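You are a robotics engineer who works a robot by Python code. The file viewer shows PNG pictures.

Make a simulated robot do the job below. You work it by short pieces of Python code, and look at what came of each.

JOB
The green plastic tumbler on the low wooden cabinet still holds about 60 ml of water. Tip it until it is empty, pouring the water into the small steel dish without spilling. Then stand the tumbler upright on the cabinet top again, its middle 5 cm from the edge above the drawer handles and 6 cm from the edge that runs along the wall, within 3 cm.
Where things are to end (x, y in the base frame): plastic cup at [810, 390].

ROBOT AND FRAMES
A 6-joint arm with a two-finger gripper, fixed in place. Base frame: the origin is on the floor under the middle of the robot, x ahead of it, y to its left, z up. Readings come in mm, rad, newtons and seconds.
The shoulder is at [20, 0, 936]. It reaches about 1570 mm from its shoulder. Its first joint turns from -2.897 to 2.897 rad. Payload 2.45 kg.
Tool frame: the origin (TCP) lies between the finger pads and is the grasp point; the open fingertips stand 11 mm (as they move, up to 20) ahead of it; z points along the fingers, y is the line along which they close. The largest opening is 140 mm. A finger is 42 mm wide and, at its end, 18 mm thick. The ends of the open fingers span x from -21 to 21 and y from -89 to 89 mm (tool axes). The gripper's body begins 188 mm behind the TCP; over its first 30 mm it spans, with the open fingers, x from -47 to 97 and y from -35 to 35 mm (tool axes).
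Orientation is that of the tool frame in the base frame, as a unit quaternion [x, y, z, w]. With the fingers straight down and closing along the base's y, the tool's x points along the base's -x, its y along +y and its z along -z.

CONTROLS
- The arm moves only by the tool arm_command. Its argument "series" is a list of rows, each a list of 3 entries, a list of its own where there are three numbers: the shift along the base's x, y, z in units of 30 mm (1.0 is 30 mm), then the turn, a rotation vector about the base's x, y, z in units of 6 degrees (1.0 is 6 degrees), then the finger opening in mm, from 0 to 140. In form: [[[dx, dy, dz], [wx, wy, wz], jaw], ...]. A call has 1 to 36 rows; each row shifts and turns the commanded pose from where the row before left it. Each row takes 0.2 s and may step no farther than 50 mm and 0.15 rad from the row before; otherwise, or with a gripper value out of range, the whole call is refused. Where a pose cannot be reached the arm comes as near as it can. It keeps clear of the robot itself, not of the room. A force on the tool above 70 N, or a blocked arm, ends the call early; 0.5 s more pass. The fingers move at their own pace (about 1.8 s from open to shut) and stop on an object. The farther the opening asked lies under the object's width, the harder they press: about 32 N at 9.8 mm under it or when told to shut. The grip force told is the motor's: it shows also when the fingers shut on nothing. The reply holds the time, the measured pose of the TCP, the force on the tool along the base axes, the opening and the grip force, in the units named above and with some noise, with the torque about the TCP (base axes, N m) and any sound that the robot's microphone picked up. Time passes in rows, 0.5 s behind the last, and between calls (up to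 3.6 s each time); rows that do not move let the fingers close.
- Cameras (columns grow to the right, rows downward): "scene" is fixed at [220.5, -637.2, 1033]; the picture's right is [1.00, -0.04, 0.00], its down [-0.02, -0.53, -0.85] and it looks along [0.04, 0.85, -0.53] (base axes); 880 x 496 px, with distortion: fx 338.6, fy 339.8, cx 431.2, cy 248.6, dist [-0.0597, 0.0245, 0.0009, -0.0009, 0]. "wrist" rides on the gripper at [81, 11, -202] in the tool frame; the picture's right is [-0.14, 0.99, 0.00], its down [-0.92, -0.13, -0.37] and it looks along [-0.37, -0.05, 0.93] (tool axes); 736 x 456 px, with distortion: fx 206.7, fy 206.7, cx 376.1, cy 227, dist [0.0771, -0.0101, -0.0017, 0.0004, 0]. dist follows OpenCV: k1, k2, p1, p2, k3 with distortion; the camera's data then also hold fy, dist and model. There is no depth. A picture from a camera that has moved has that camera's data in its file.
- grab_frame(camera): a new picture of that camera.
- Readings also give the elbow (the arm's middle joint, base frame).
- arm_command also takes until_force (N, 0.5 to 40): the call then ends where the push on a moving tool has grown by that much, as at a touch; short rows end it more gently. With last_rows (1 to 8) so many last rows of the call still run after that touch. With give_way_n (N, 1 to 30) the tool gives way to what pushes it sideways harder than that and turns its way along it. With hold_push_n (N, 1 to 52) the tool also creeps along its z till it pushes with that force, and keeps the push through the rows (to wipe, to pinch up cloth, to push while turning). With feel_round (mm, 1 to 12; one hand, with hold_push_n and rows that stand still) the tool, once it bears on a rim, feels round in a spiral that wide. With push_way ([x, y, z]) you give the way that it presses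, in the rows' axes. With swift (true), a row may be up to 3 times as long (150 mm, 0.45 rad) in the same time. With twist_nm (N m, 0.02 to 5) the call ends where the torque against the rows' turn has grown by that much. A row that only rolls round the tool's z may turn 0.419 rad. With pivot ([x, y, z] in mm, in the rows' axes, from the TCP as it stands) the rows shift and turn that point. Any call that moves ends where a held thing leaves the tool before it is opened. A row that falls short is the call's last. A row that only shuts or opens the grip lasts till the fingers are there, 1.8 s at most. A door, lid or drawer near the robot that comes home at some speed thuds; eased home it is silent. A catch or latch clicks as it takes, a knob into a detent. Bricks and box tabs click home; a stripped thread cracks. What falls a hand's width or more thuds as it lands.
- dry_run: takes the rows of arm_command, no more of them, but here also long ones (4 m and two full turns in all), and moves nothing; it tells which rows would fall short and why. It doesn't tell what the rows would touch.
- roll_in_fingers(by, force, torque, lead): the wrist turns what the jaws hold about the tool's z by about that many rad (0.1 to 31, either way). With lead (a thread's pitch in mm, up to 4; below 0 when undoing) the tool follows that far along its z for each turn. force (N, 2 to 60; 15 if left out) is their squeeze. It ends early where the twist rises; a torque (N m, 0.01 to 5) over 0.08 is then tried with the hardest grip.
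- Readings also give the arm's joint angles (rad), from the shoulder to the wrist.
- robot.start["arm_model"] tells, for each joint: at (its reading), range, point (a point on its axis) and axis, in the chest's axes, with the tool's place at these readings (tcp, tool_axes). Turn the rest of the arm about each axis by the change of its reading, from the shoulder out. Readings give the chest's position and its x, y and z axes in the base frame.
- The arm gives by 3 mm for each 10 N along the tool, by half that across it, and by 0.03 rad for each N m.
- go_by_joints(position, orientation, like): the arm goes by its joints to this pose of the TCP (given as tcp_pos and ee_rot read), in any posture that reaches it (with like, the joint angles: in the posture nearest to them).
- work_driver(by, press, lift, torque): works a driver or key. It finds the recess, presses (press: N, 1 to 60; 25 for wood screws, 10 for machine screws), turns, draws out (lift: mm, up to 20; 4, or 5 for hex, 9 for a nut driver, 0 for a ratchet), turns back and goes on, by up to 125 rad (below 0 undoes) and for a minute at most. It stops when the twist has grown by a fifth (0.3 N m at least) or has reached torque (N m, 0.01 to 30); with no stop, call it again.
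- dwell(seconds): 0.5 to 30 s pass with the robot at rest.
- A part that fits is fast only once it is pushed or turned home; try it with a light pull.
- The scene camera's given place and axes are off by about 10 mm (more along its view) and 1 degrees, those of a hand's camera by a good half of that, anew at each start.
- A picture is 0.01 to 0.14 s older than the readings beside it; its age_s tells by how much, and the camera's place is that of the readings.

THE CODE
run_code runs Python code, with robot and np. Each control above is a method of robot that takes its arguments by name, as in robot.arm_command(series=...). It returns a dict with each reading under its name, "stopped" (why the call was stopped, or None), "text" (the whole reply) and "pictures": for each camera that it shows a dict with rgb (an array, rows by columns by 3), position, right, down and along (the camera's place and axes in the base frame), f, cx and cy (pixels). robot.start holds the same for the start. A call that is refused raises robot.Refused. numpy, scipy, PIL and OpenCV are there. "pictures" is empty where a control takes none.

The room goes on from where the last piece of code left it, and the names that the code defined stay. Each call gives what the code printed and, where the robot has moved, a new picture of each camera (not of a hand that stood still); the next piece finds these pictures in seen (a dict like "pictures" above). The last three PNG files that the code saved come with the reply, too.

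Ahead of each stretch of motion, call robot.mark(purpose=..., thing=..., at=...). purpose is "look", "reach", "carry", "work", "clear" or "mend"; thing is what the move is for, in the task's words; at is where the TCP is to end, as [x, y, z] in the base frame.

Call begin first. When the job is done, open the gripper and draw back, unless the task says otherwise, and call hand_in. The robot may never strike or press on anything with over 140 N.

Request:
begin()

```text
The code runs in /workdir/runs/start0.
time_s: 0.0
tcp_pos: [875.4, -122.2, 779.0]
ee_rot: [-0.001, 1.0, 0.0, 0.0]
ft_force: [0.0, 0.6, 1.5]
moment: [0.0, -0.02, 0.01]
grip_width: 139.9
grasp_force: 0.1
joint angles: [0.141, 0.637, 0.0, 1.756, 0.0, 0.747, -0.141]
elbow: [470.7, -64.0, 1468.4]
chest position: [1.6, -0.3, 936.6]
chest axes: [[1.0, 0.0, -0.0001], [0.0, 1.0, 0.0], [0.0001, 0.0, 1.0]]
at 0 s; pictures: scene, wrist
```

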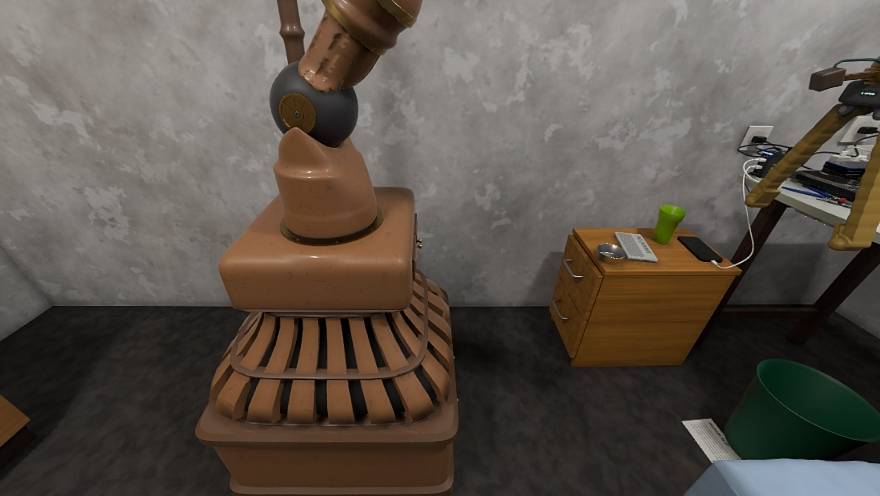

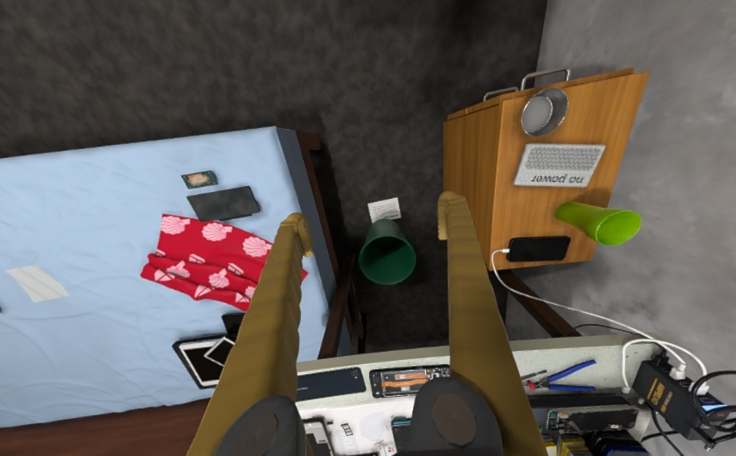

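```python
import cv2, json
from PIL import Image
S=robot.start
print(S.keys())
for k,v in S.items():
    if k not in('pictures','text'): print(k,v)
for c,p in S['pictures'].items():
    print(c,{k:v for k,v in p.items() if k!='rgb'})
def crop(p,box,s,name):
    im=Image.fromarray(np.asarray(p['rgb'],dtype=np.uint8)).crop(box)
    im=im.resize((im.width*s,im.height*s),Image.BICUBIC); im.save(name)
crop(S['pictures']['scene'],(530,170,790,380),5,'a.png')
crop(S['pictures']['wrist'],(430,50,680,300),5,'b.png')
```

```text
dict_keys(['stopped', 'text', 'time_s', 'tcp_pos', 'ee_rot', 'ft_force', 'moment', 'grip_width', 'grasp_force', 'joint angles', 'elbow', 'chest position', 'chest axes', 'pictures', 'arm_model'])
stopped None
time_s 0.0
tcp_pos [875.4, -122.2, 779.0]
ee_rot [-0.001, 1.0, 0.0, 0.0]
ft_force [0.0, 0.6, 1.5]
moment [0.0, -0.02, 0.01]
grip_width 139.9
grasp_force 0.1
joint angles [0.141, 0.637, 0.0, 1.756, 0.0, 0.747, -0.141]
elbow [470.7, -64.0, 1468.4]
chest position [1.6, -0.3, 936.6]
chest axes [[1.0, 0.0, -0.0001], [0.0, 1.0, 0.0], [0.0001, 0.0, 1.0]]
arm_model {'at': [0.14172, 0.63774, 0.0, 1.75667, -0.0007, 0.74683, -0.14102], 'range': [[-2.86234, 2.86234], [-1.46608, 2.05949], [0.0, 0.0], [0.03491, 2.56563], [-2.86234, 2.86234], [-2.00713, 2.00713], [-3.00197, 3.00197]], 'point': [[19.9, 0.0, -216.9], [19.9, 0.0, 0.3], [143.7, -17.7, 169.0], [470.7, -64.3, 534.1], [624.0, -86.2, 437.6], [875.7, -122.1, 163.3], [875.7, -122.1, 93.3]], 'axis': [[0.0001, 0.0, -1.0], [0.1412, 0.99, 0.0], [0.0, 0.0, 0.0], [0.1412, 0.99, 0.0], [0.6728, -0.096, -0.7336], [0.1408, 0.99, -0.0004], [0.0004, -0.0005, -1.0]], 'slides': [False, False, False, False, False, False, False], 'tcp': [875.8, -122.2, -156.7], 'tool_axes': [[-1.0, 0.0002, -0.0004], [0.0002, 1.0, -0.0005], [0.0004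, -0.0005, -1.0]]}
scene {'position': array([ 220.5, -637.2, 1033. ]), 'right': array([ 0.999 , -0.0441,  0.    ]), 'down': array([-0.0233, -0.5289, -0.8484]), 'along': array([ 0.0374,  0.8475, -0.5294]), 'f': 338.6, 'cx': 431.2, 'cy': 248.6, 'fy': 339.8, 'dist': array([-0.0597,  0.0245,  0.0009, -0.0009,  0.    ]), 'model': 'radial', 'age_s': 0.048}
wrist {'position': array([ 795.7, -111. ,  981.7]), 'right': array([ 0.1377,  0.9905, -0.0016]), 'down': array([ 0.9202, -0.1273,  0.3703]), 'along': array([ 0.3665, -0.0525, -0.9289]), 'f': 206.7, 'cx': 376.1, 'cy': 227.0, 'fy': 206.7, 'dist': array([ 0.0771, -0.0101, -0.0017,  0.0004,  0.    ]), 'model': 'radial', 'age_s': 0.032}
at 0 s; pictures: a.png, b.png
```

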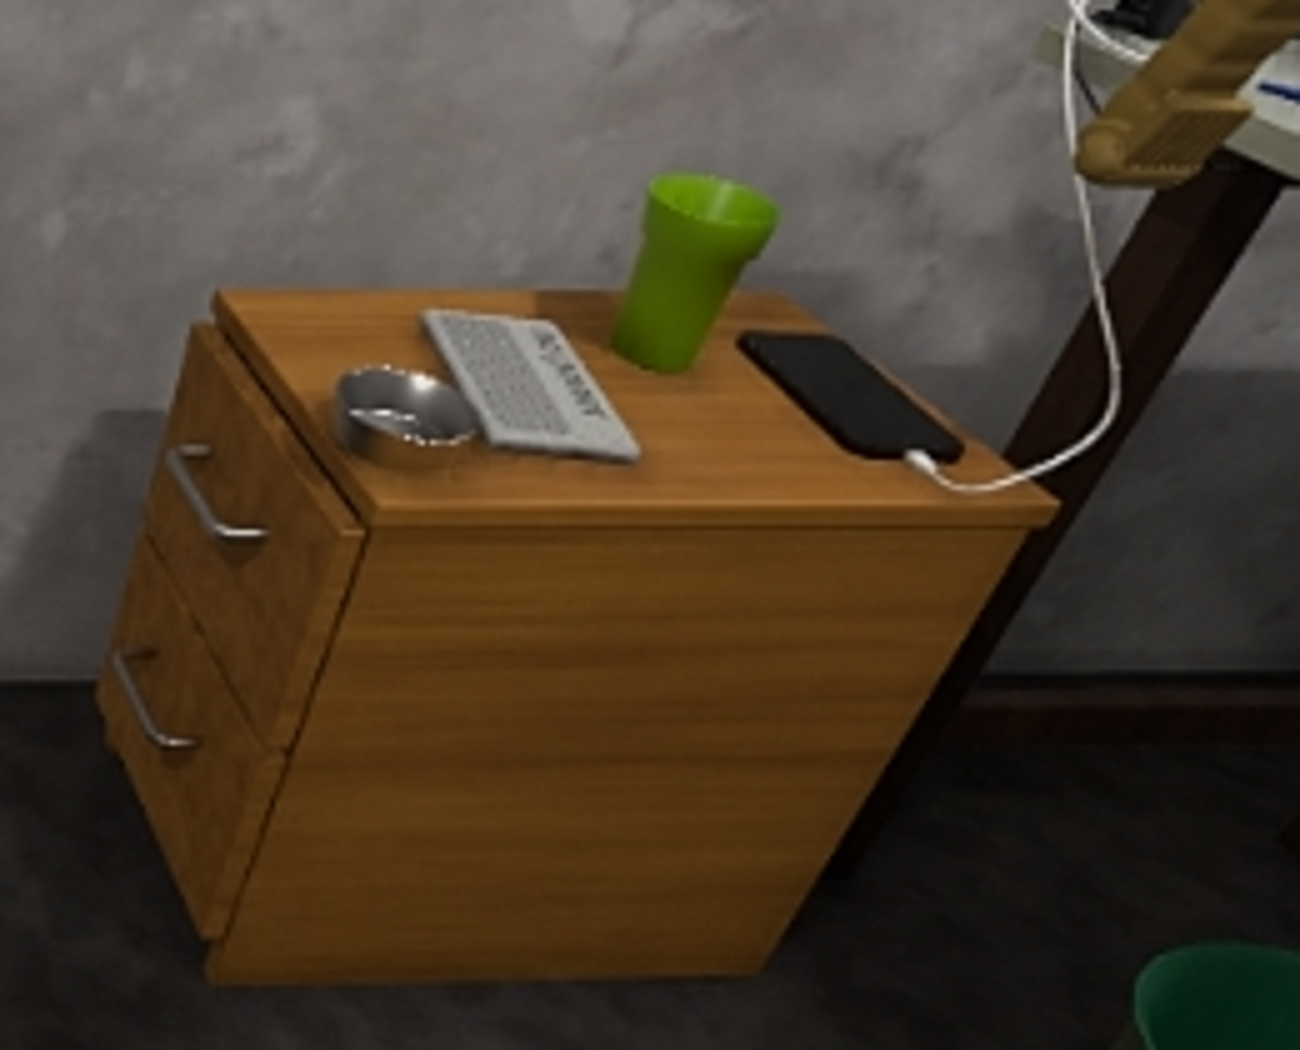

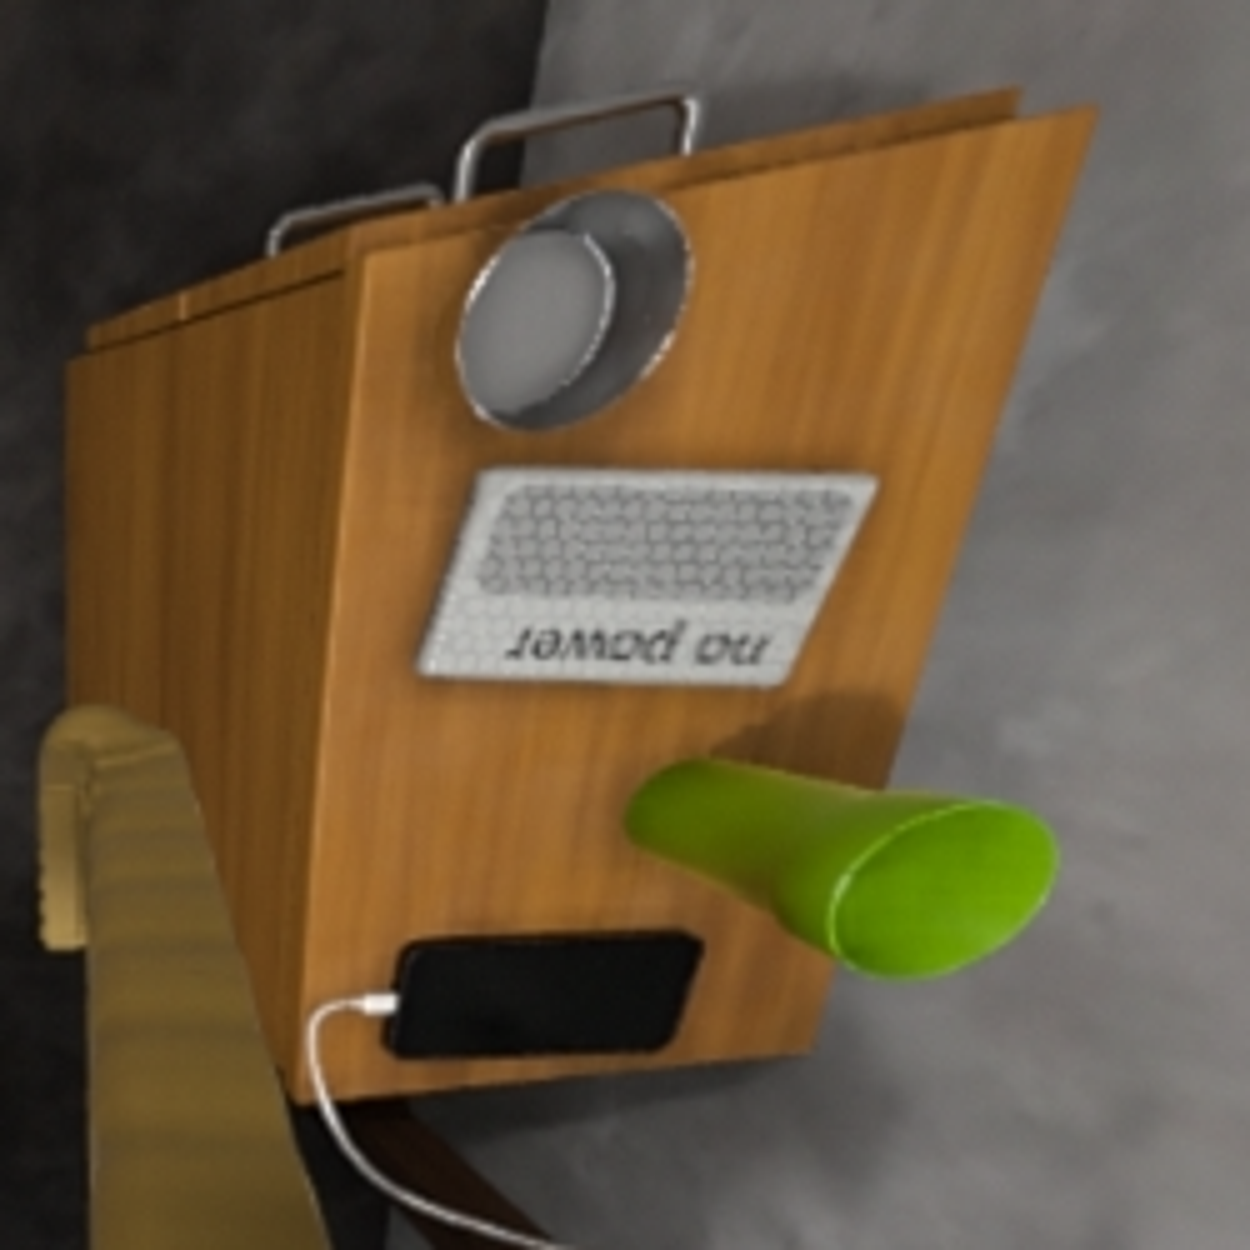

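```python
from scipy.spatial.transform import Rotation as R
from scipy.optimize import least_squares
np.set_printoptions(precision=3,suppress=True)
def K(p): return np.array([[p['f'],0,p['cx']],[0,p.get('fy',p['f']),p['cy']],[0,0,1.]])
def Rc(p):
    M=np.array([p['right'],p['down'],p['along']]).T
    u,s,v=np.linalg.svd(M); return u@v
def ray(p,uv):
    n=cv2.undistortPointsIter(np.array([[uv]],float),K(p),np.array(p['dist'],float),None,None,(3,100,1e-9))[0,0]
    d=Rc(p)@np.array([n[0],n[1],1]); return np.array(p['position'],float),d/np.linalg.norm(d)
def proj(p,P):
    P=np.atleast_2d(P).astype(float)
    X=(P-p['position'])@Rc(p)
    x=X[:,0]/X[:,2];y=X[:,1]/X[:,2];k1,k2,p1,p2,k3=p['dist'];r=x*x+y*y
    f=1+k1*r+k2*r*r
    xd=x*f+2*p1*x*y+p2*(r+2*x*x); yd=y*f+p1*(r+2*y*y)+2*p2*x*y
    return np.c_[p['f']*xd+p['cx'],p.get('fy',p['f'])*yd+p['cy']]
def onz(p,uv,z):
    o,d=ray(p,uv); return o+d*(z-o[2])/d[2]
def tri(obs):
    A=np.zeros((3,3));b=np.zeros(3);rs=[]
    for p,uv in obs:
        o,d=ray(p,uv);M=np.eye(3)-np.outer(d,d);A+=M;b+=M@o;rs.append((o,M))
    X=np.linalg.solve(A,b); return X,[round(float(np.linalg.norm(M@(X-o))),1) for o,M in rs]
sc=S['pictures']['scene'];w0=S['pictures']['wrist']
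a=lambda x,y:(530+x/5-.5,170+y/5-.5)
b=lambda x,y:(430+x/5-.5,50+y/5-.5)
pairs={'fw':((218,291),(1100,103)),'fn':((378,505),(365,255)),'bn':((1060,503),(298,1105)),'bw':((783,293),(810,1050)),
'k1':((422,312),(878,477)),'k2':((552,320),(780,686)),'k3':((640,457),(418,673)),'k4':((492,443),(483,468)),
'dish':((408,404),(575,310)),'cuptop':((713,200),(945,888)),'plug':((915,459),(385,1003)),'h1':((222,535),(470,140)),'h2':((170,452),(697,97)),
'floor_fn':((208,983),(68,362))}
for k,(u,v) in pairs.items(): print(k,*tri([(sc,a(*u)),(w0,b(*v))]))
```

```text
fw [761.447 389.141 477.887] [12.5, 12.5]
fn [762.651 149.441 461.968] [11.9, 11.9]
bn [1210.332  161.627  437.789] [19.4, 19.4]
bw [1170.863  381.375  477.012] [22.3, 22.3]
k1 [881.212 339.943 487.234] [14.9, 14.9]
k2 [965.562 325.112 486.607] [15.0, 15.0]
k3 [942.397 184.525 468.944] [16.1, 16.1]
k4 [853.894 197.428 474.026] [15.2, 15.2]
dish [798.92  207.038 498.094] [14.6, 14.6]
cuptop [1017.156  294.152  593.434] [18.5, 18.5]
plug [1134.563  194.79   453.237] [19.1, 19.1]
h1 [719.298 231.104 381.91 ] [12.2, 12.2]
h2 [720.414 323.265 384.671] [11.0, 11.0]
floor_fn [763.668 158.719  22.361] [10.7, 10.7]
at 0 s; pictures: none, as the robot has not moved
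```

```python
def avg(cam,n=6):
    ps=[robot.grab_frame(camera=cam)['pictures'][cam] for _ in range(n)]
    p=dict(ps[-1]); p['rgb']=np.mean([q['rgb'] for q in ps],0).round().astype(np.uint8)
    for k in('position','right','down','along'): p[k]=np.mean([q[k] for q in ps],0)
    return p
sc=avg('scene');w0=avg('wrist')
print({k:v for k,v in w0.items() if k!='rgb'})
crop(sc,(680,30,880,280),5,'a.png')
crop(sc,(0,0,880,496),2,'b.png')
crop(w0,(0,0,736,456),2,'c.png')
```

```text
{'position': array([ 795.7, -111. ,  981.7]), 'right': array([ 0.138,  0.991, -0.002]), 'down': array([ 0.92 , -0.127,  0.37 ]), 'along': array([ 0.366, -0.052, -0.929]), 'f': 206.7, 'cx': 376.1, 'cy': 227.0, 'fy': 206.7, 'dist': array([ 0.077, -0.01 , -0.002,  0.   ,  0.   ]), 'model': 'radial', 'age_s': 0.032}
at 0 s; pictures: a.png, b.png, c.png
```

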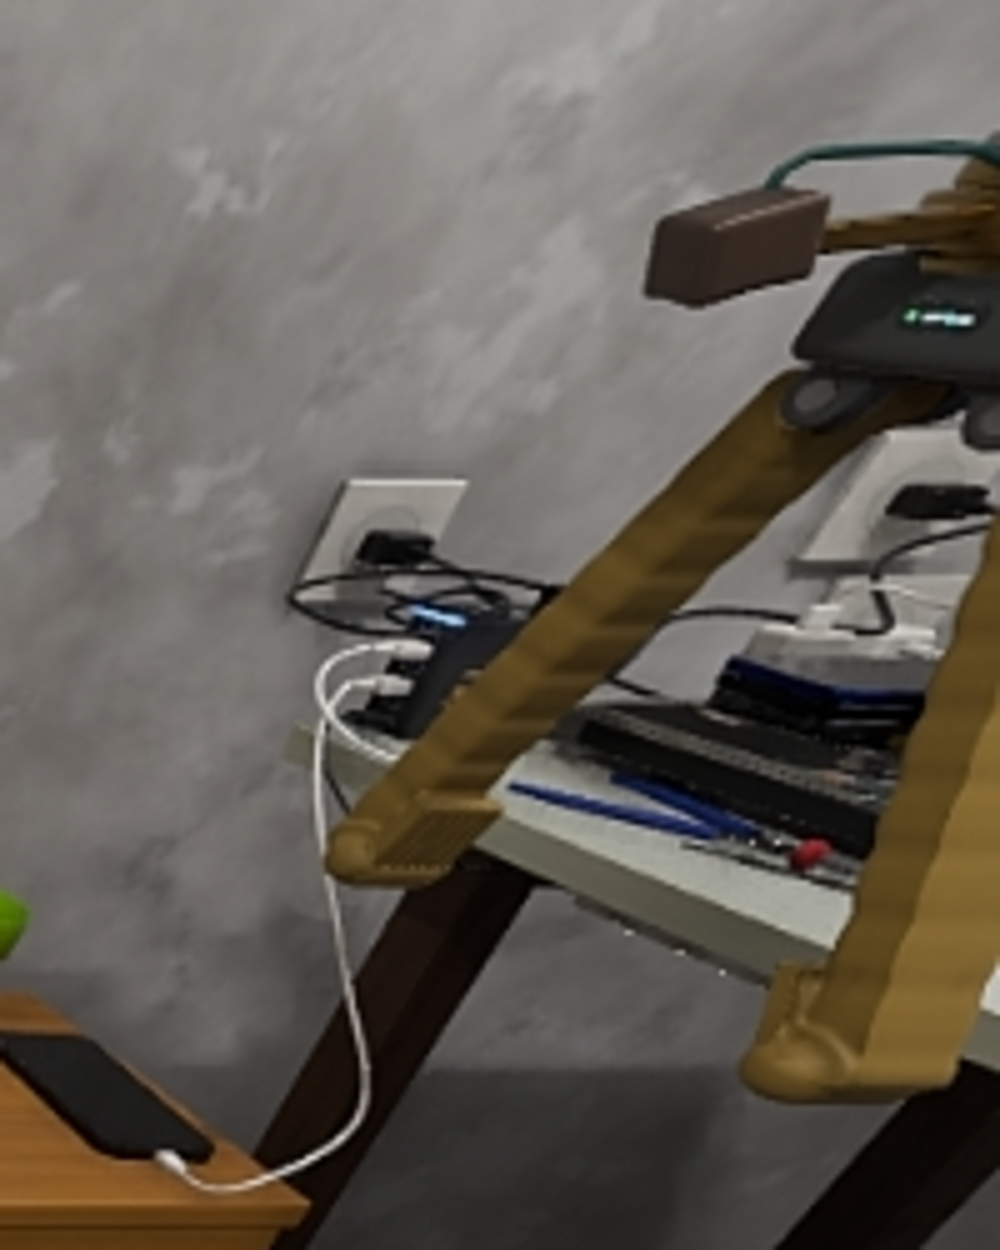

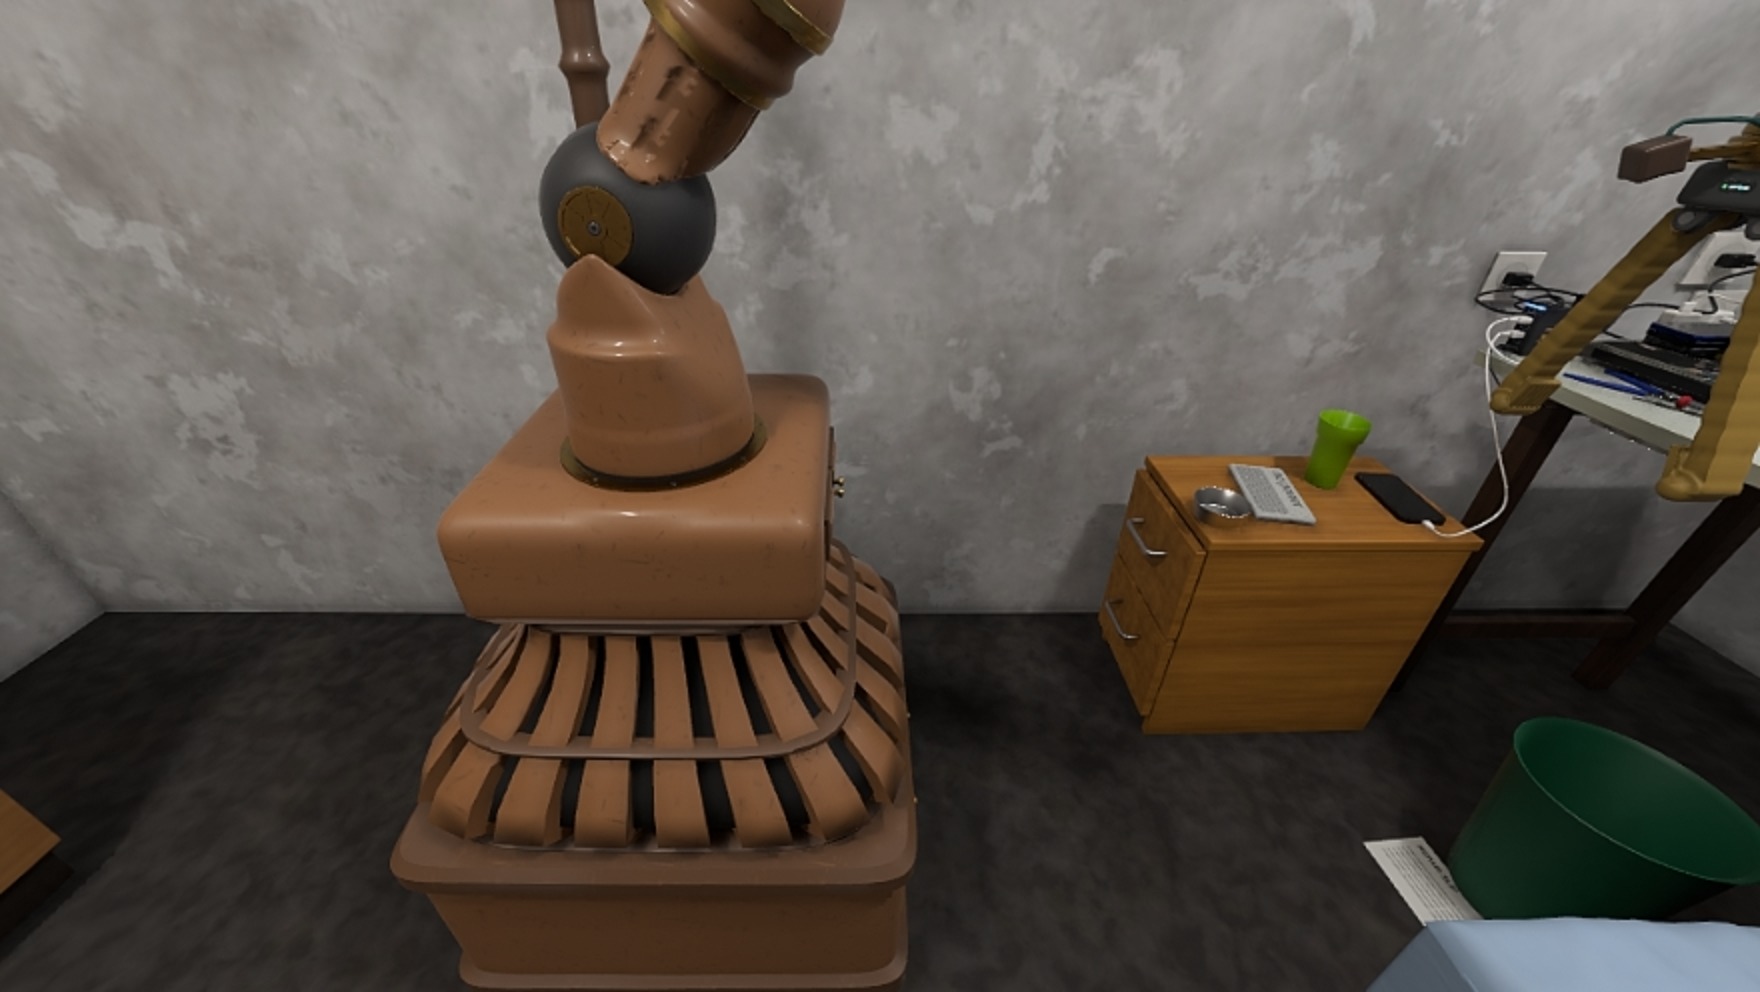

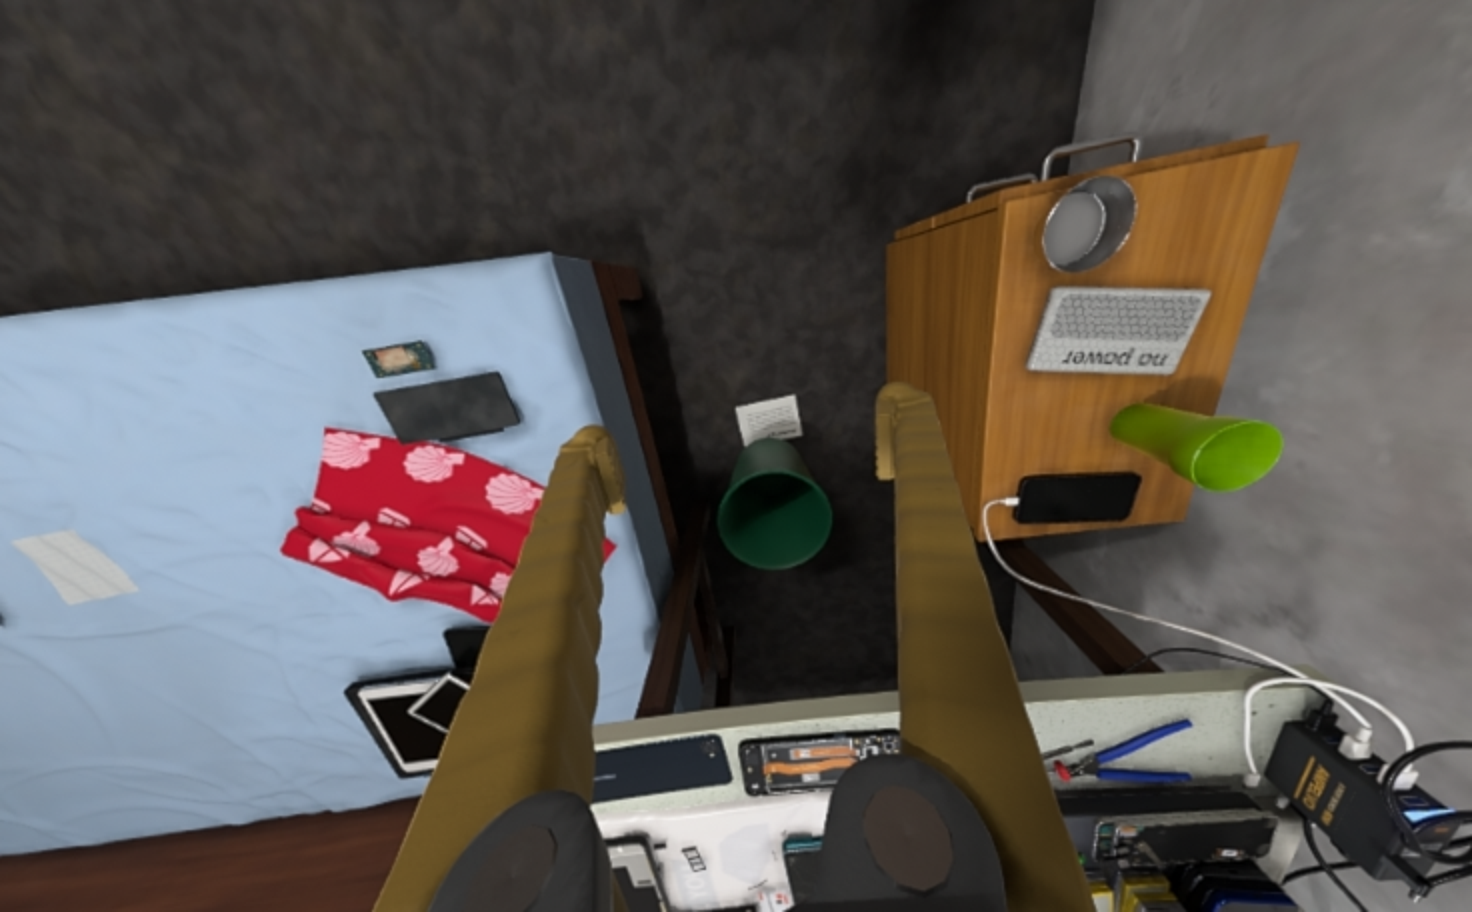

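```python
h=lambda x,y:(x/2-.5,y/2-.5)
a2=lambda x,y:(680+x/5-.5,30+y/5-.5)
def corr(p,c):
    q=dict(p);M=Rc(p);M2=M@R.from_rotvec(np.radians(c[3:])).as_matrix()
    q['position']=np.array(p['position'])+M@c[:3];q['right'],q['down'],q['along']=M2.T;return q
OBS={k:[('sc',a(*u)),('w0',b(*v))] for k,(u,v) in pairs.items() if k not in('dish','cuptop')}
OBS['p1']=[('sc',h(1364,843)),('w0',h(796,395))]
OBS['p2']=[('sc',h(1421,838)),('w0',h(802,436))]
OBS['pl1']=[('sc',a2(512,787)),('w0',h(1190,722))]
OBS['pl2']=[('sc',a2(612,777)),('w0',h(1190,777))]
OBS['red']=[('sc',a2(810,853)),('w0',h(1062,772))]
OBS['floor_bn']=[('sc',a(762,974))]
PIC={'sc':sc,'w0':w0}
wallpts=[('sc',h(105,612)),('sc',h(400,612)),('sc',h(1000,613)),('w0',h(1094,0)),('w0',h(1075,135))]
def BA(verbose=True):
    names=list(OBS)
    X0=[tri([(PIC[c],uv) for c,uv in OBS[n]])[0] if len(OBS[n])>1 else onz(PIC[OBS[n][0][0]],OBS[n][0][1],0) for n in names]
    def unpack(x):
        P={k:corr(v,x[:6] if k.startswith('sc') else x[6:12]) for k,v in PIC.items()}
        return P,dict(zip(names,x[15:].reshape(-1,3)))
    def res(x):
        P,X=unpack(x);H,psi,wy=x[12:15]
        r=list(x[:6]/[7,7,12,.7,.7,.7])+list(x[6:12]/[4,4,6,.4,.4,.4])
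        for n in names:
            for c,uv in OBS[n]: r+=list((proj(P[c],X[n])[0]-uv)/.6)
        for n in('fw','fn','bn','bw'): r.append((X[n][2]-H)/.5)
        for n in('p1','p2','floor_fn','floor_bn'): r.append(X[n][2]/1)
        ex=np.array([np.cos(psi),np.sin(psi),0]);ey=np.array([-np.sin(psi),np.cos(psi),0])
        r+=[(X['fw']-X['fn'])@ex,(X['bw']-X['bn'])@ex,(X['fw']-X['bw'])@ey,(X['fn']-X['bn'])@ey,(X['floor_fn']-X['floor_bn'])@ey,(X['floor_fn']-X['fn'])@ey/5,(X['floor_fn']-X['fn'])@ex/5]
        r+=list((proj(P['sc'],[20,0,936])[0]-h(628,207))/1.5)
        for c,uv in wallpts: r.append((onz(P[c],uv,0)@ey-wy)/6)
        return np.array(r)
    s=least_squares(res,np.r_[np.zeros(12),450,0,470,np.ravel(X0)],loss='soft_l1',f_scale=2,x_scale='jac')
    P,X=unpack(s.x)
    if verbose:
        print(s.cost,s.x[:15])
        for n in names: print(n,X[n].round(1),[(proj(P[c],X[n])[0]-uv).round(1).tolist() for c,uv in OBS[n]])
    return s.x,P,X
xb,P,X=BA()
print(tri([(P['sc'],a(408,404)),(P['w0'],b(575,310))]),tri([(P['sc'],a(713,200)),(P['w0'],b(945,888))]))
```

```text
9.968596149089962 [ -2.629  -2.978  -0.026  -0.449  -1.27   -1.3     0.007   1.244   0.251
  -0.082  -0.108   0.374 444.877  -0.002 512.212]
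fw [758.4 439.2 444.9] [[-0.1, -0.4], [-0.2, 0.1]]
fn [758.  170.5 444.8] [[0.1, 0.1], [0.3, -0.1]]
bn [1195.1  169.7  444.9] [[0.1, 0.1], [-0.0, -0.4]]
bw [1195.5  438.1  444.8] [[-0.3, -0.1], [0.1, 0.5]]
k1 [885.5 386.7 456.5] [[-0.1, -0.1], [-0.0, 0.0]]
k2 [974.4 368.9 457.2] [[0.6, 0.7], [0.3, -0.3]]
k3 [942.3 207.9 454.1] [[0.0, 0.0], [0.0, -0.0]]
k4 [852.3 223.7 455.5] [[-0.3, -0.3], [-0.2, 0.2]]
plug [1130.1  211.4  449.4] [[0.2, 0.1], [0.1, -0.1]]
h1 [713.3 257.3 358.6] [[-0.2, -0.3], [-0.1, 0.1]]
h2 [715.1 358.8 354.3] [[0.2, 0.3], [0.1, -0.1]]
floor_fn [760.3 174.7   0.1] [[-0.0, 0.3], [0.0, -0.1]]
p1 [1048.2  -46.6   -0. ] [[-0.2, -0.2], [-0.4, 0.4]]
p2 [1150.6  -40.3   -0.1] [[0.2, -0.2], [-0.0, -0.4]]
pl1 [1224.6  223.5  697. ] [[-0.5, -0.2], [-0.3, 0.4]]
pl2 [1297.   236.3  697.5] [[0.3, 0.1], [0.2, -0.3]]
red [1274.2  117.6  703. ] [[0.0, -0.0], [0.0, -0.0]]
floor_bn [1194.4  173.8    0. ] [[0.0, 0.0]]
(array([796.015, 235.007, 477.426]), [1.5, 1.5]) (array([1033.314,  345.848,  565.654]), [0.7, 0.7])
at 0 s; pictures: none, as the robot has not moved
```

```python
th=np.linspace(0,2*np.pi,721)
def circ(c,r): return np.c_[c[0]+r*np.cos(th),c[1]+r*np.sin(th),np.full_like(th,c[2])]
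def fitcirc(P,obs,x0):
    def res(x):
        r=[]
        for c,pts in obs:
            C=proj(P[c],circ(x[:3],x[3])).astype(np.float64)
            for p in pts:
                d=C-p;i=np.argmin((d**2).sum(1));t=C[(i+1)%720]-C[(i-1)%720];t/=np.linalg.norm(t)
                r.append(d[i,0]*t[1]-d[i,1]*t[0])
        return r
    s=least_squares(res,x0,diff_step=1e-4);return s.x.round(1),np.abs(s.fun).max().round(2)
dishobs=[('sc',[a(*p) for p in[(335,390),(350,371),(385,366),(430,374),(465,395),(482,420),(465,438),(430,441),(385,434),(350,415)]]),
 ('w0',[b(*p) for p in[(457,350),(475,285),(520,228),(570,197),(620,189),(670,210),(692,270),(675,335),(635,385),(580,420),(525,431),(478,408)]])]
cupobs=[('sc',[a(*p) for p in[(648,186),(680,174),(730,180),(770,200),(779,215),(750,226),(700,220),(662,204)]]),
 ('w0',[b(*p) for p in[(832,925),(848,877),(900,828),(970,801),(1030,813),(1058,860),(1035,915),(980,960),(910,978),(850,962)]])]
print(fitcirc(P,dishobs,[796,235,477,42]),fitcirc(P,cupobs,[1033,346,566,40]))
# cup base
for p in[(612,345),(630,362),(660,372),(690,368)]: print(onz(P['sc'],a(*p),445))
for p in[(626,820),(640,790),(690,758),(640,845)]: print(onz(P['w0'],b(*p),445))
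def ori(head,pitch):
    hd,p=np.radians([head,pitch]);f=np.array([np.cos(hd),np.sin(hd),0]);u=np.array([0,0,1.])
    z=f*np.cos(p)-u*np.sin(p);x=f*np.sin(p)+u*np.cos(p);return R.from_matrix(np.c_[x,np.cross(z,x),z])
def rows_from(poses,p0,r0):
    rows=[]
    for p,r,j in poses:
        rows.append([((np.array(p)-p0)/30).tolist(),(np.degrees((r*r0.inv()).as_rotvec())/6).tolist(),float(j)]);p0,r0=np.array(p,float),r
    return rows
def slerp(r0,r1,s): return R.from_rotvec((r1*r0.inv()).as_rotvec()*s)*r0
ease=lambda s:s*s*(3-2*s)
cp=np.array(S['tcp_pos']);cr=R.from_quat(S['ee_rot'])
Rg=ori(90,25);zg=Rg.apply([0,0,1])
G=np.array([1033,346,505.]);pre=G-zg*130
n=26
poses=[(cp+(pre-cp)*ease(i/n),slerp(cr,Rg,ease(i/n)),140) for i in range(1,n+1)]
print(pre,robot.dry_run(series=rows_from(poses,cp,cr))['text'])
```

```text
(array([796.9, 236.3, 476.3,  42.7]), np.float64(0.6)) (array([1036.2,  348.2,  564.1,   38.3]), np.float64(0.65))
[1016.04   360.143  445.   ]
[1015.727  337.12   445.   ]
[1029.631  323.958  445.   ]
[1054.738  329.289  445.   ]
[1039.658  322.394  445.   ]
[1023.913  326.267  445.   ]
[1010.143  346.442  445.   ]
[1054.955  331.379  445.   ]
[1033.    228.18  559.94] every row is in reach
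at 0 s; pictures: scene, wrist
```

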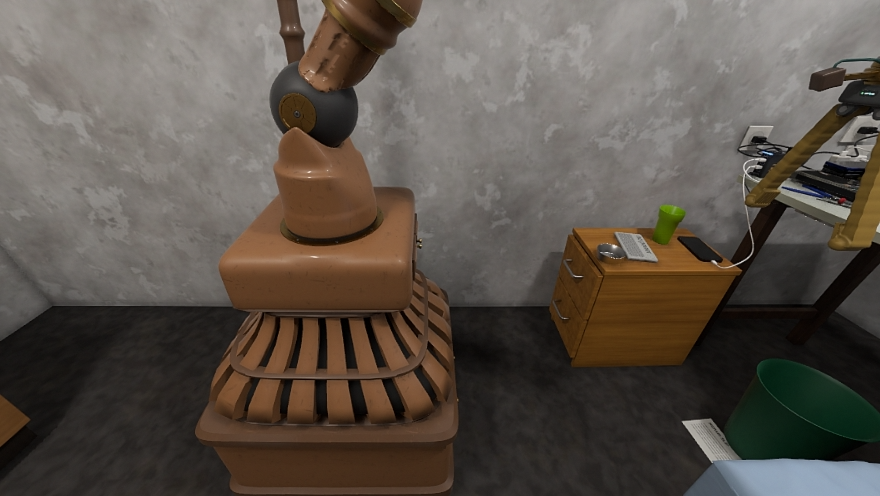

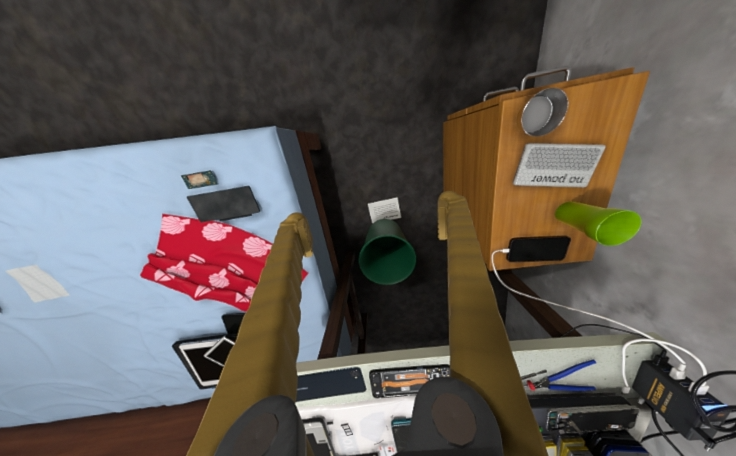

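```python
for p in[(620,738),(880,710),(1100,698),(1230,690)]: print('desk',onz(P['w0'],h(*p),692))
# cable: match curves
cs=[a(*p) for p in[(935,475),(965,489),(1010,482),(1060,460),(1100,435),(1116,390),(1108,320),(1090,240),(1076,150),(1070,80),(1075,20)]]
cw=np.array([h(*p) for p in[(1000,501),(986,510),(987,535),(1000,562),(1030,583),(1100,605),(1200,633),(1260,657),(1310,682),(1360,715)]])
cwi=np.concatenate([np.linspace(cw[i],cw[i+1],20) for i in range(len(cw)-1)])
for u in cs:
    c=[tri([(P['sc'],u),(P['w0'],tuple(v))]) for v in cwi]; c.sort(key=lambda t:t[1][0]); print('cable',c[0])
AM=S['arm_model'];off=np.array([0,0,936.])
def fk(q):
    Rr=R.identity();t=np.zeros(3);pts=[]
    for i in range(7):
        ax=np.array(AM['axis'][i]);pt=np.array(AM['point'][i]);pts.append(Rr.apply(pt)+t+off)
        if np.linalg.norm(ax)<.5: continue
        r=R.from_rotvec(ax/np.linalg.norm(ax)*(q[i]-AM['at'][i]));t=t+Rr.apply(pt-r.apply(pt));Rr=Rr*r
    return Rr.apply(AM['tcp'])+t+off,Rr*R.from_matrix(np.array(AM['tool_axes']).T),pts
def ik(p,r,q0):
    def res(q):
        pp,rr,_=fk(q);return np.r_[pp-p,300*(rr*r.inv()).as_rotvec(),q[2]]
    return least_squares(res,q0).x
q=np.array(AM['at'])
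for i,(p,r,j) in enumerate(poses):
    q=ik(p,r,q)
    if i%3==1: print(i,p.round(),q.round(2),fk(q)[2][5].round(),fk(q)[2][3].round())
q=ik(G,Rg,q);print('G',q)
for t in(0,30,60,90,120):
    q=ik(np.array([860,236,545]),R.from_rotvec([0,-np.radians(t),0])*Rg,q);print(t,q.round(2),fk(q)[2][5].round(),fk(q)[2][3].round())
q=ik(np.array([810,385,505]),Rg,q);print('place',q)
```

```text
desk [1192.447 -302.843  692.   ]
desk [1191.599  -45.598  692.   ]
desk [1194.638  150.617  692.   ]
desk [1192.989  253.867  692.   ]
cable (array([1126.259,  191.046,  451.804]), [0.1, 0.1])
cable (array([1136.524,  177.74 ,  450.515]), [0.0, 0.0])
cable (array([1153.666,  169.671,  461.557]), [0.1, 0.1])
cable (array([1175.616,  168.032,  478.906]), [0.1, 0.1])
cable (array([1195.852,  172.224,  494.409]), [0.3, 0.3])
cable (array([1161.457,  149.309,  540.82 ]), [0.0, 0.0])
cable (array([1053.314,   82.147,  625.556]), [0.0, 0.0])
cable (array([984.185,  50.612, 687.249]), [0.0, 0.0])
cable (array([1169.047,  252.231,  644.601]), [0.1, 0.1])
cable (array([1162.775,  271.782,  680.833]), [0.1, 0.1])
cable (array([1183.789,  308.167,  704.918]), [0.1, 0.1])
1 [ 878. -116.  775.] [ 0.14  0.65  0.    1.74  0.02  0.77 -0.13] [ 883. -121. 1095.] [ 477.  -64. 1465.]
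4 [891. -88. 758.] [ 0.13  0.7   0.    1.68  0.11  0.86 -0.07] [ 916. -117. 1075.] [ 505.  -63. 1440.]
7 [911. -43. 730.] [0.12 0.79 0.   1.58 0.25 0.98 0.03] [ 963. -115. 1037.] [ 546.  -64. 1396.]
10 [936.  13. 695.] [0.12 0.89 0.   1.47 0.43 1.11 0.17] [1008. -115.  979.] [ 591.  -66. 1338.]
13 [963.  73. 657.] [0.11 1.   0.   1.39 0.63 1.2  0.32] [1038. -113.  906.] [ 630.  -68. 1275.]
16 [989. 131. 621.] [0.1  1.09 0.   1.35 0.86 1.24 0.45] [1050. -104.  829.] [ 659.  -65. 1217.]
19 [1012.  181.  590.] [ 0.09  1.16 -0.    1.34  1.06  1.25  0.54] [1046.  -88.  760.] [ 679.  -56. 1171.]
22 [1027.  215.  568.] [0.07 1.21 0.   1.34 1.21 1.24 0.6 ] [1037.  -70.  713.] [ 689.  -46. 1141.]
25 [1033.  228.  560.] [0.06 1.22 0.   1.34 1.27 1.24 0.61] [1033.  -62.  695.] [ 693.  -41. 1130.]
G [-0.055  1.29  -0.     1.301  1.376  1.174  0.602]
0 [0.06 1.12 0.   1.76 1.39 1.17 0.29] [860. -54. 680.] [ 669.  -42. 1198.]
30 [ 0.07  1.12  0.    1.89  1.67  1.18 -0.42] [792. -54. 662.] [ 668.  -45. 1200.]
60 [ 0.07  1.18  0.    1.94  1.88  1.35 -1.07] [743. -54. 613.] [ 683.  -49. 1161.]
90 [ 0.08  1.27  0.    1.91  1.93  1.59 -1.61] [725. -54. 545.] [ 701.  -52. 1097.]
120 [ 0.07  1.37 -0.    1.81  1.87  1.79 -2.09] [743. -54. 477.] [ 714.  -52. 1029.]
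place [-0.12   1.155  0.     1.825  1.614  1.121  0.179]
at 0 s; pictures: none, as the robot has not moved
```

```python
G=np.array([1035,348,505.]);pre=G-zg*120
n=22
poses=[(cp+(pre-cp)*ease(i/n),slerp(cr,Rg,ease(i/n)),140 if i<8 else 110) for i in range(1,n+1)]
def go(poses,**kw):
    global cp,cr,last
    last=robot.arm_command(series=rows_from(poses,cp,cr),**kw)
    if last['stopped']: cp=np.array(last['tcp_pos']);cr=R.from_quat(last['ee_rot'])
    else: cp=np.array(poses[-1][0],float);cr=poses[-1][1]
    print(last['text']);print('err',np.array(last['tcp_pos'])-poses[-1][0],np.degrees((R.from_quat(last['ee_rot'])*poses[-1][1].inv()).as_rotvec()))
    return last
robot.mark(purpose='reach',thing='green plastic tumbler',at=G.tolist())
go(poses)
w1=avg('wrist',4);sc1=avg('scene',4)
crop(w1,(0,0,736,456),2,'a.png');crop(sc1,(530,120,830,380),4,'b.png')
```

```text
time_s: 4.8
tcp_pos: [1034.9, 239.5, 555.4]
ee_rot: [0.598, 0.597, 0.378, -0.379]
ft_force: [-0.8, -0.4, -0.1]
moment: [0.04, 0.04, -0.01]
grip_width: 110.0
grasp_force: 0.1
joint angles: [0.049, 1.23, 0.0, 1.328, 1.274, 1.236, 0.625]
elbow: [695.4, -35.6, 1126.6]
joints allow a turn about the tool's z of: [2.269, -3.491]
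chest position: [1.7, -0.3, 936.6]
chest axes: [[1.0, 0.0, -0.0002], [0.0, 1.0, 0.0], [0.0002, 0.0, 1.0]]
err [-0.1    0.257 -0.314] [-0.294  0.112 -0.025]
at 5 s; pictures: scene, wrist, a.png, b.png
```

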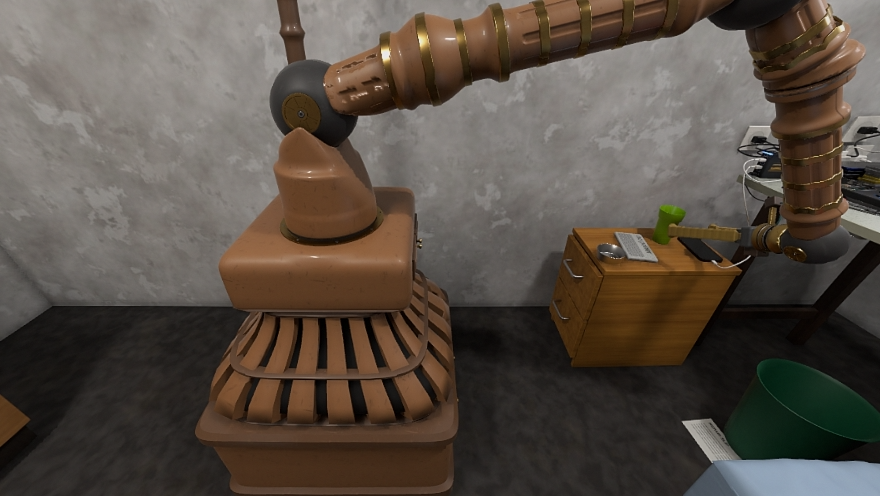

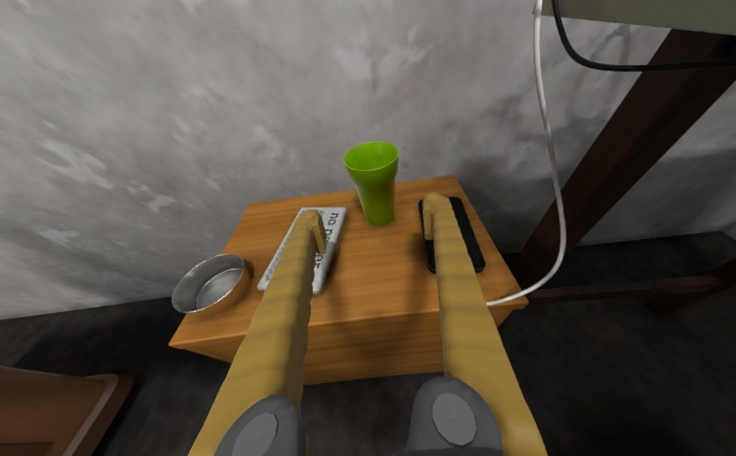

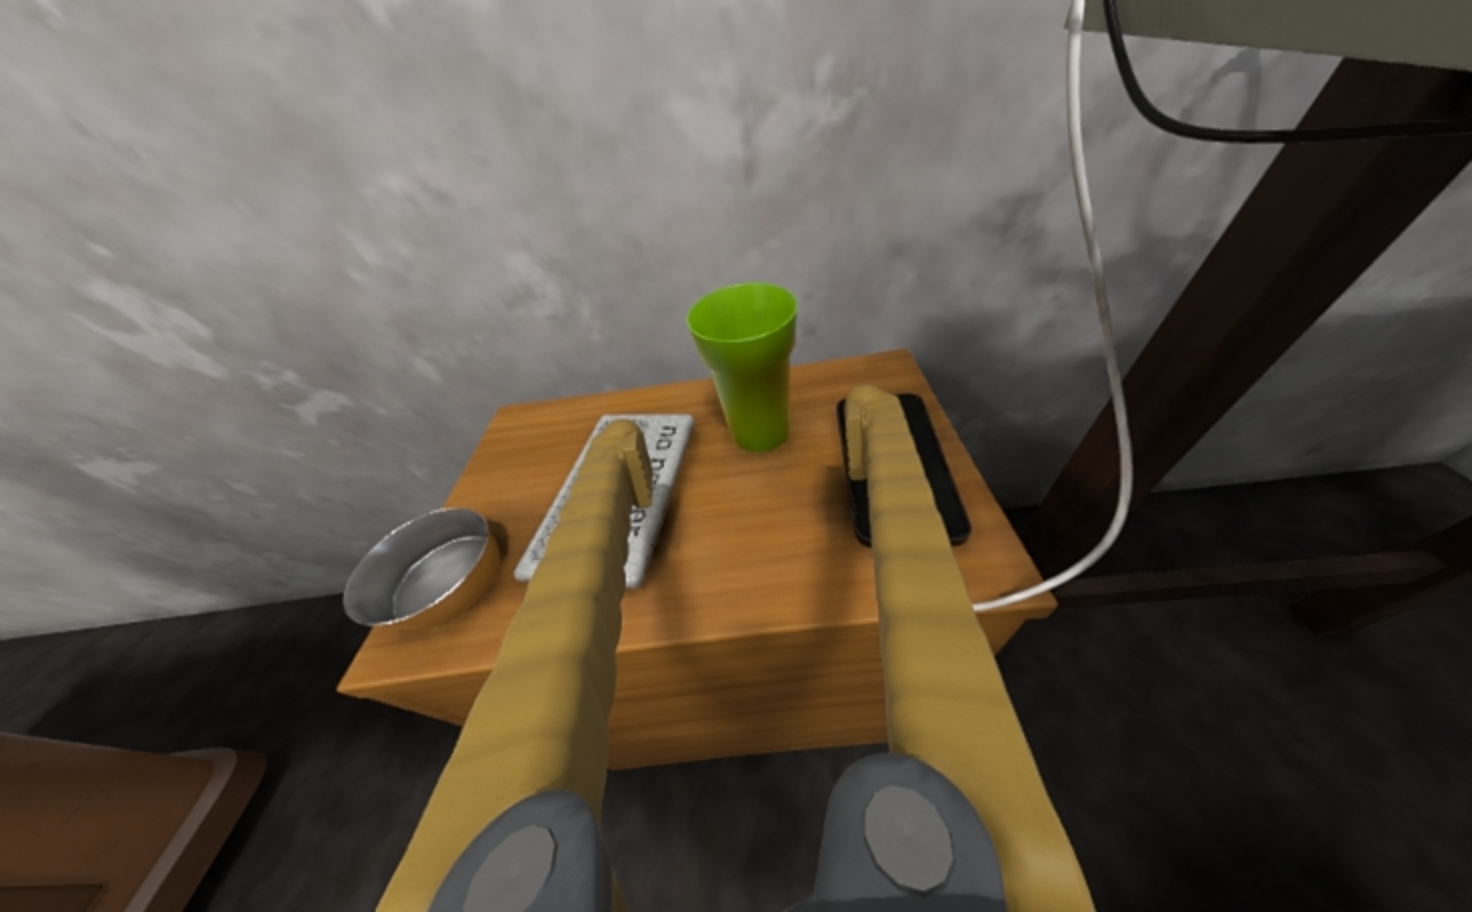

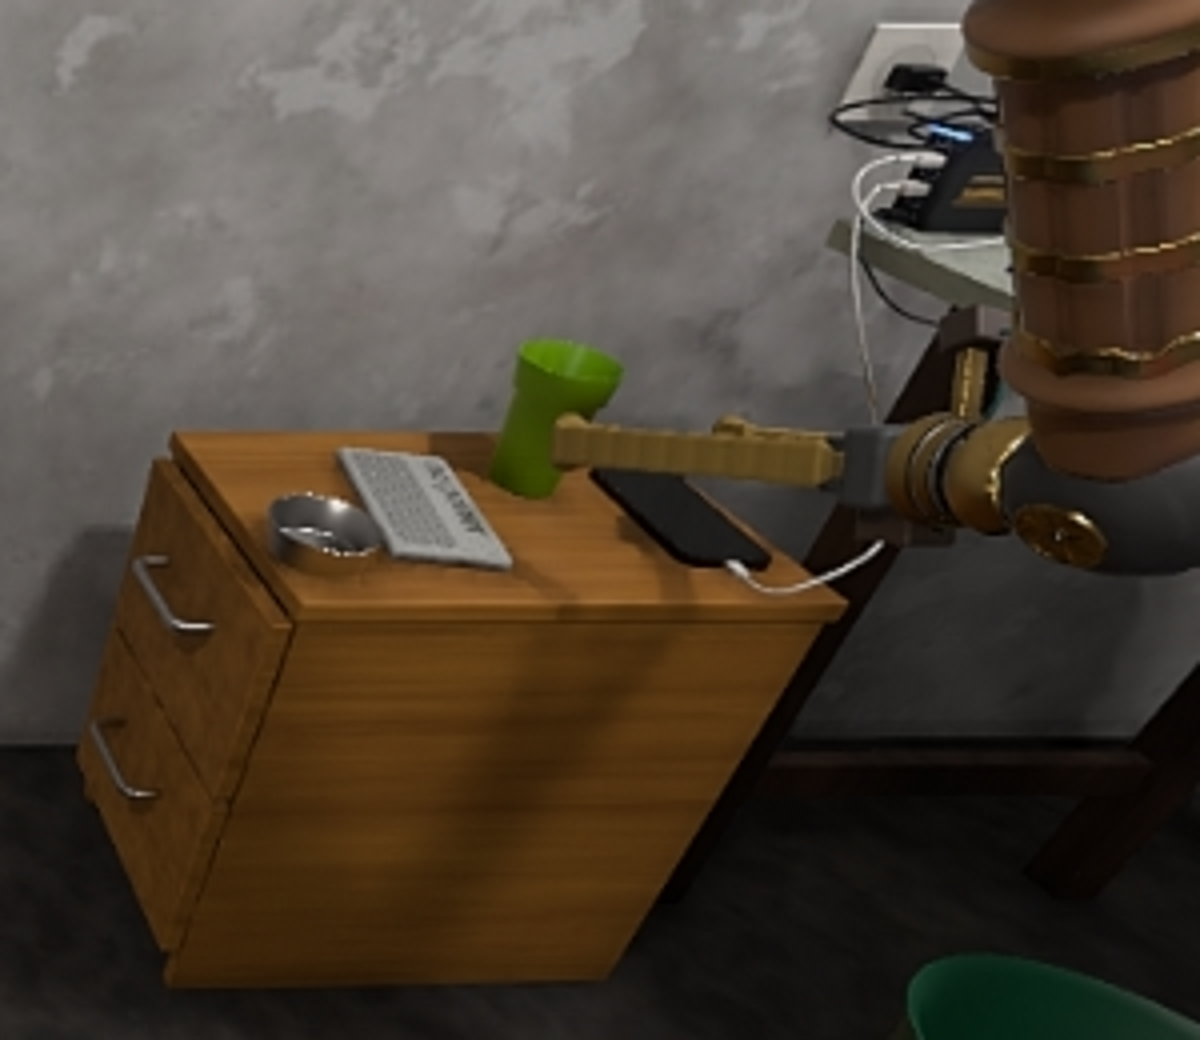

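```python
PIC['w1']=w1
for n_,p in {'fw':(499,407),'fn':(337,688),'bn':(1058,603),'bw':(909,349),'k1':(602,415),'k2':(694,416),'k3':(638,585),'k4':(514,575)}.items(): OBS[n_].append(('w1',h(*p)))
wallpts+=[('w1',h(0,640)),('w1',h(340,593)),('w1',h(1300,476))]
xb,P,X=BA()
crop(w1,(320,125,440,245),9,'a.png');crop(w1,(160,235,280,335),9,'b.png')
```

```text
15.912407379719113 [ -3.025  -3.63    1.199  -0.264  -1.178  -1.554   6.475   7.751  -4.237
  -0.239   0.041   0.189 446.541   0.004 520.135]
fw [762.5 450.6 446.6] [[-0.4, -0.4], [-0.3, 0.1], [0.1, 0.0]]
fn [763.6 179.6 446.4] [[0.3, -0.0], [0.5, 0.0], [-0.1, 0.1]]
bn [1205.7  181.3  446.5] [[0.1, 0.2], [0.1, -0.3], [0.1, -0.1]]
bw [1204.8  452.1  446.5] [[-0.6, 0.1], [-0.0, 0.5], [-0.1, -0.0]]
k1 [890.8 397.  460. ] [[-0.0, -0.3], [0.1, 0.0], [0.1, 0.2]]
k2 [981.6 381.4 458.1] [[0.3, 0.9], [0.1, -0.2], [-0.1, -0.3]]
k3 [949.2 217.2 455.5] [[0.1, 0.3], [-0.5, -0.0], [-0.1, -0.4]]
k4 [858.7 235.  456.8] [[-0.4, -0.5], [0.3, 0.3], [0.1, 0.5]]
plug [1139.2  222.5  451.5] [[0.2, 0.1], [0.1, -0.1]]
h1 [718.2 266.6 359.7] [[-0.2, -0.3], [-0.1, 0.1]]
h2 [719.6 368.5 356. ] [[0.1, 0.2], [0.1, -0.1]]
floor_fn [766.7 183.4   0.2] [[0.0, 0.4], [0.1, -0.2]]
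p1 [1057.   -37.9   -0. ] [[-0.1, -0.2], [-0.3, 0.2]]
p2 [1160.4  -31.2   -0.1] [[0.3, -0.2], [0.0, -0.5]]
pl1 [1235.9  236.4  700.7] [[-0.6, -0.2], [-0.3, 0.4]]
pl2 [1309.4  249.7  701.4] [[0.3, 0.1], [0.2, -0.2]]
red [1286.5  129.4  706.7] [[0.1, -0.0], [0.1, -0.1]]
floor_bn [1204.9  185.    -0. ] [[-0.0, -0.0]]
at 5 s; pictures: a.png, b.png
```

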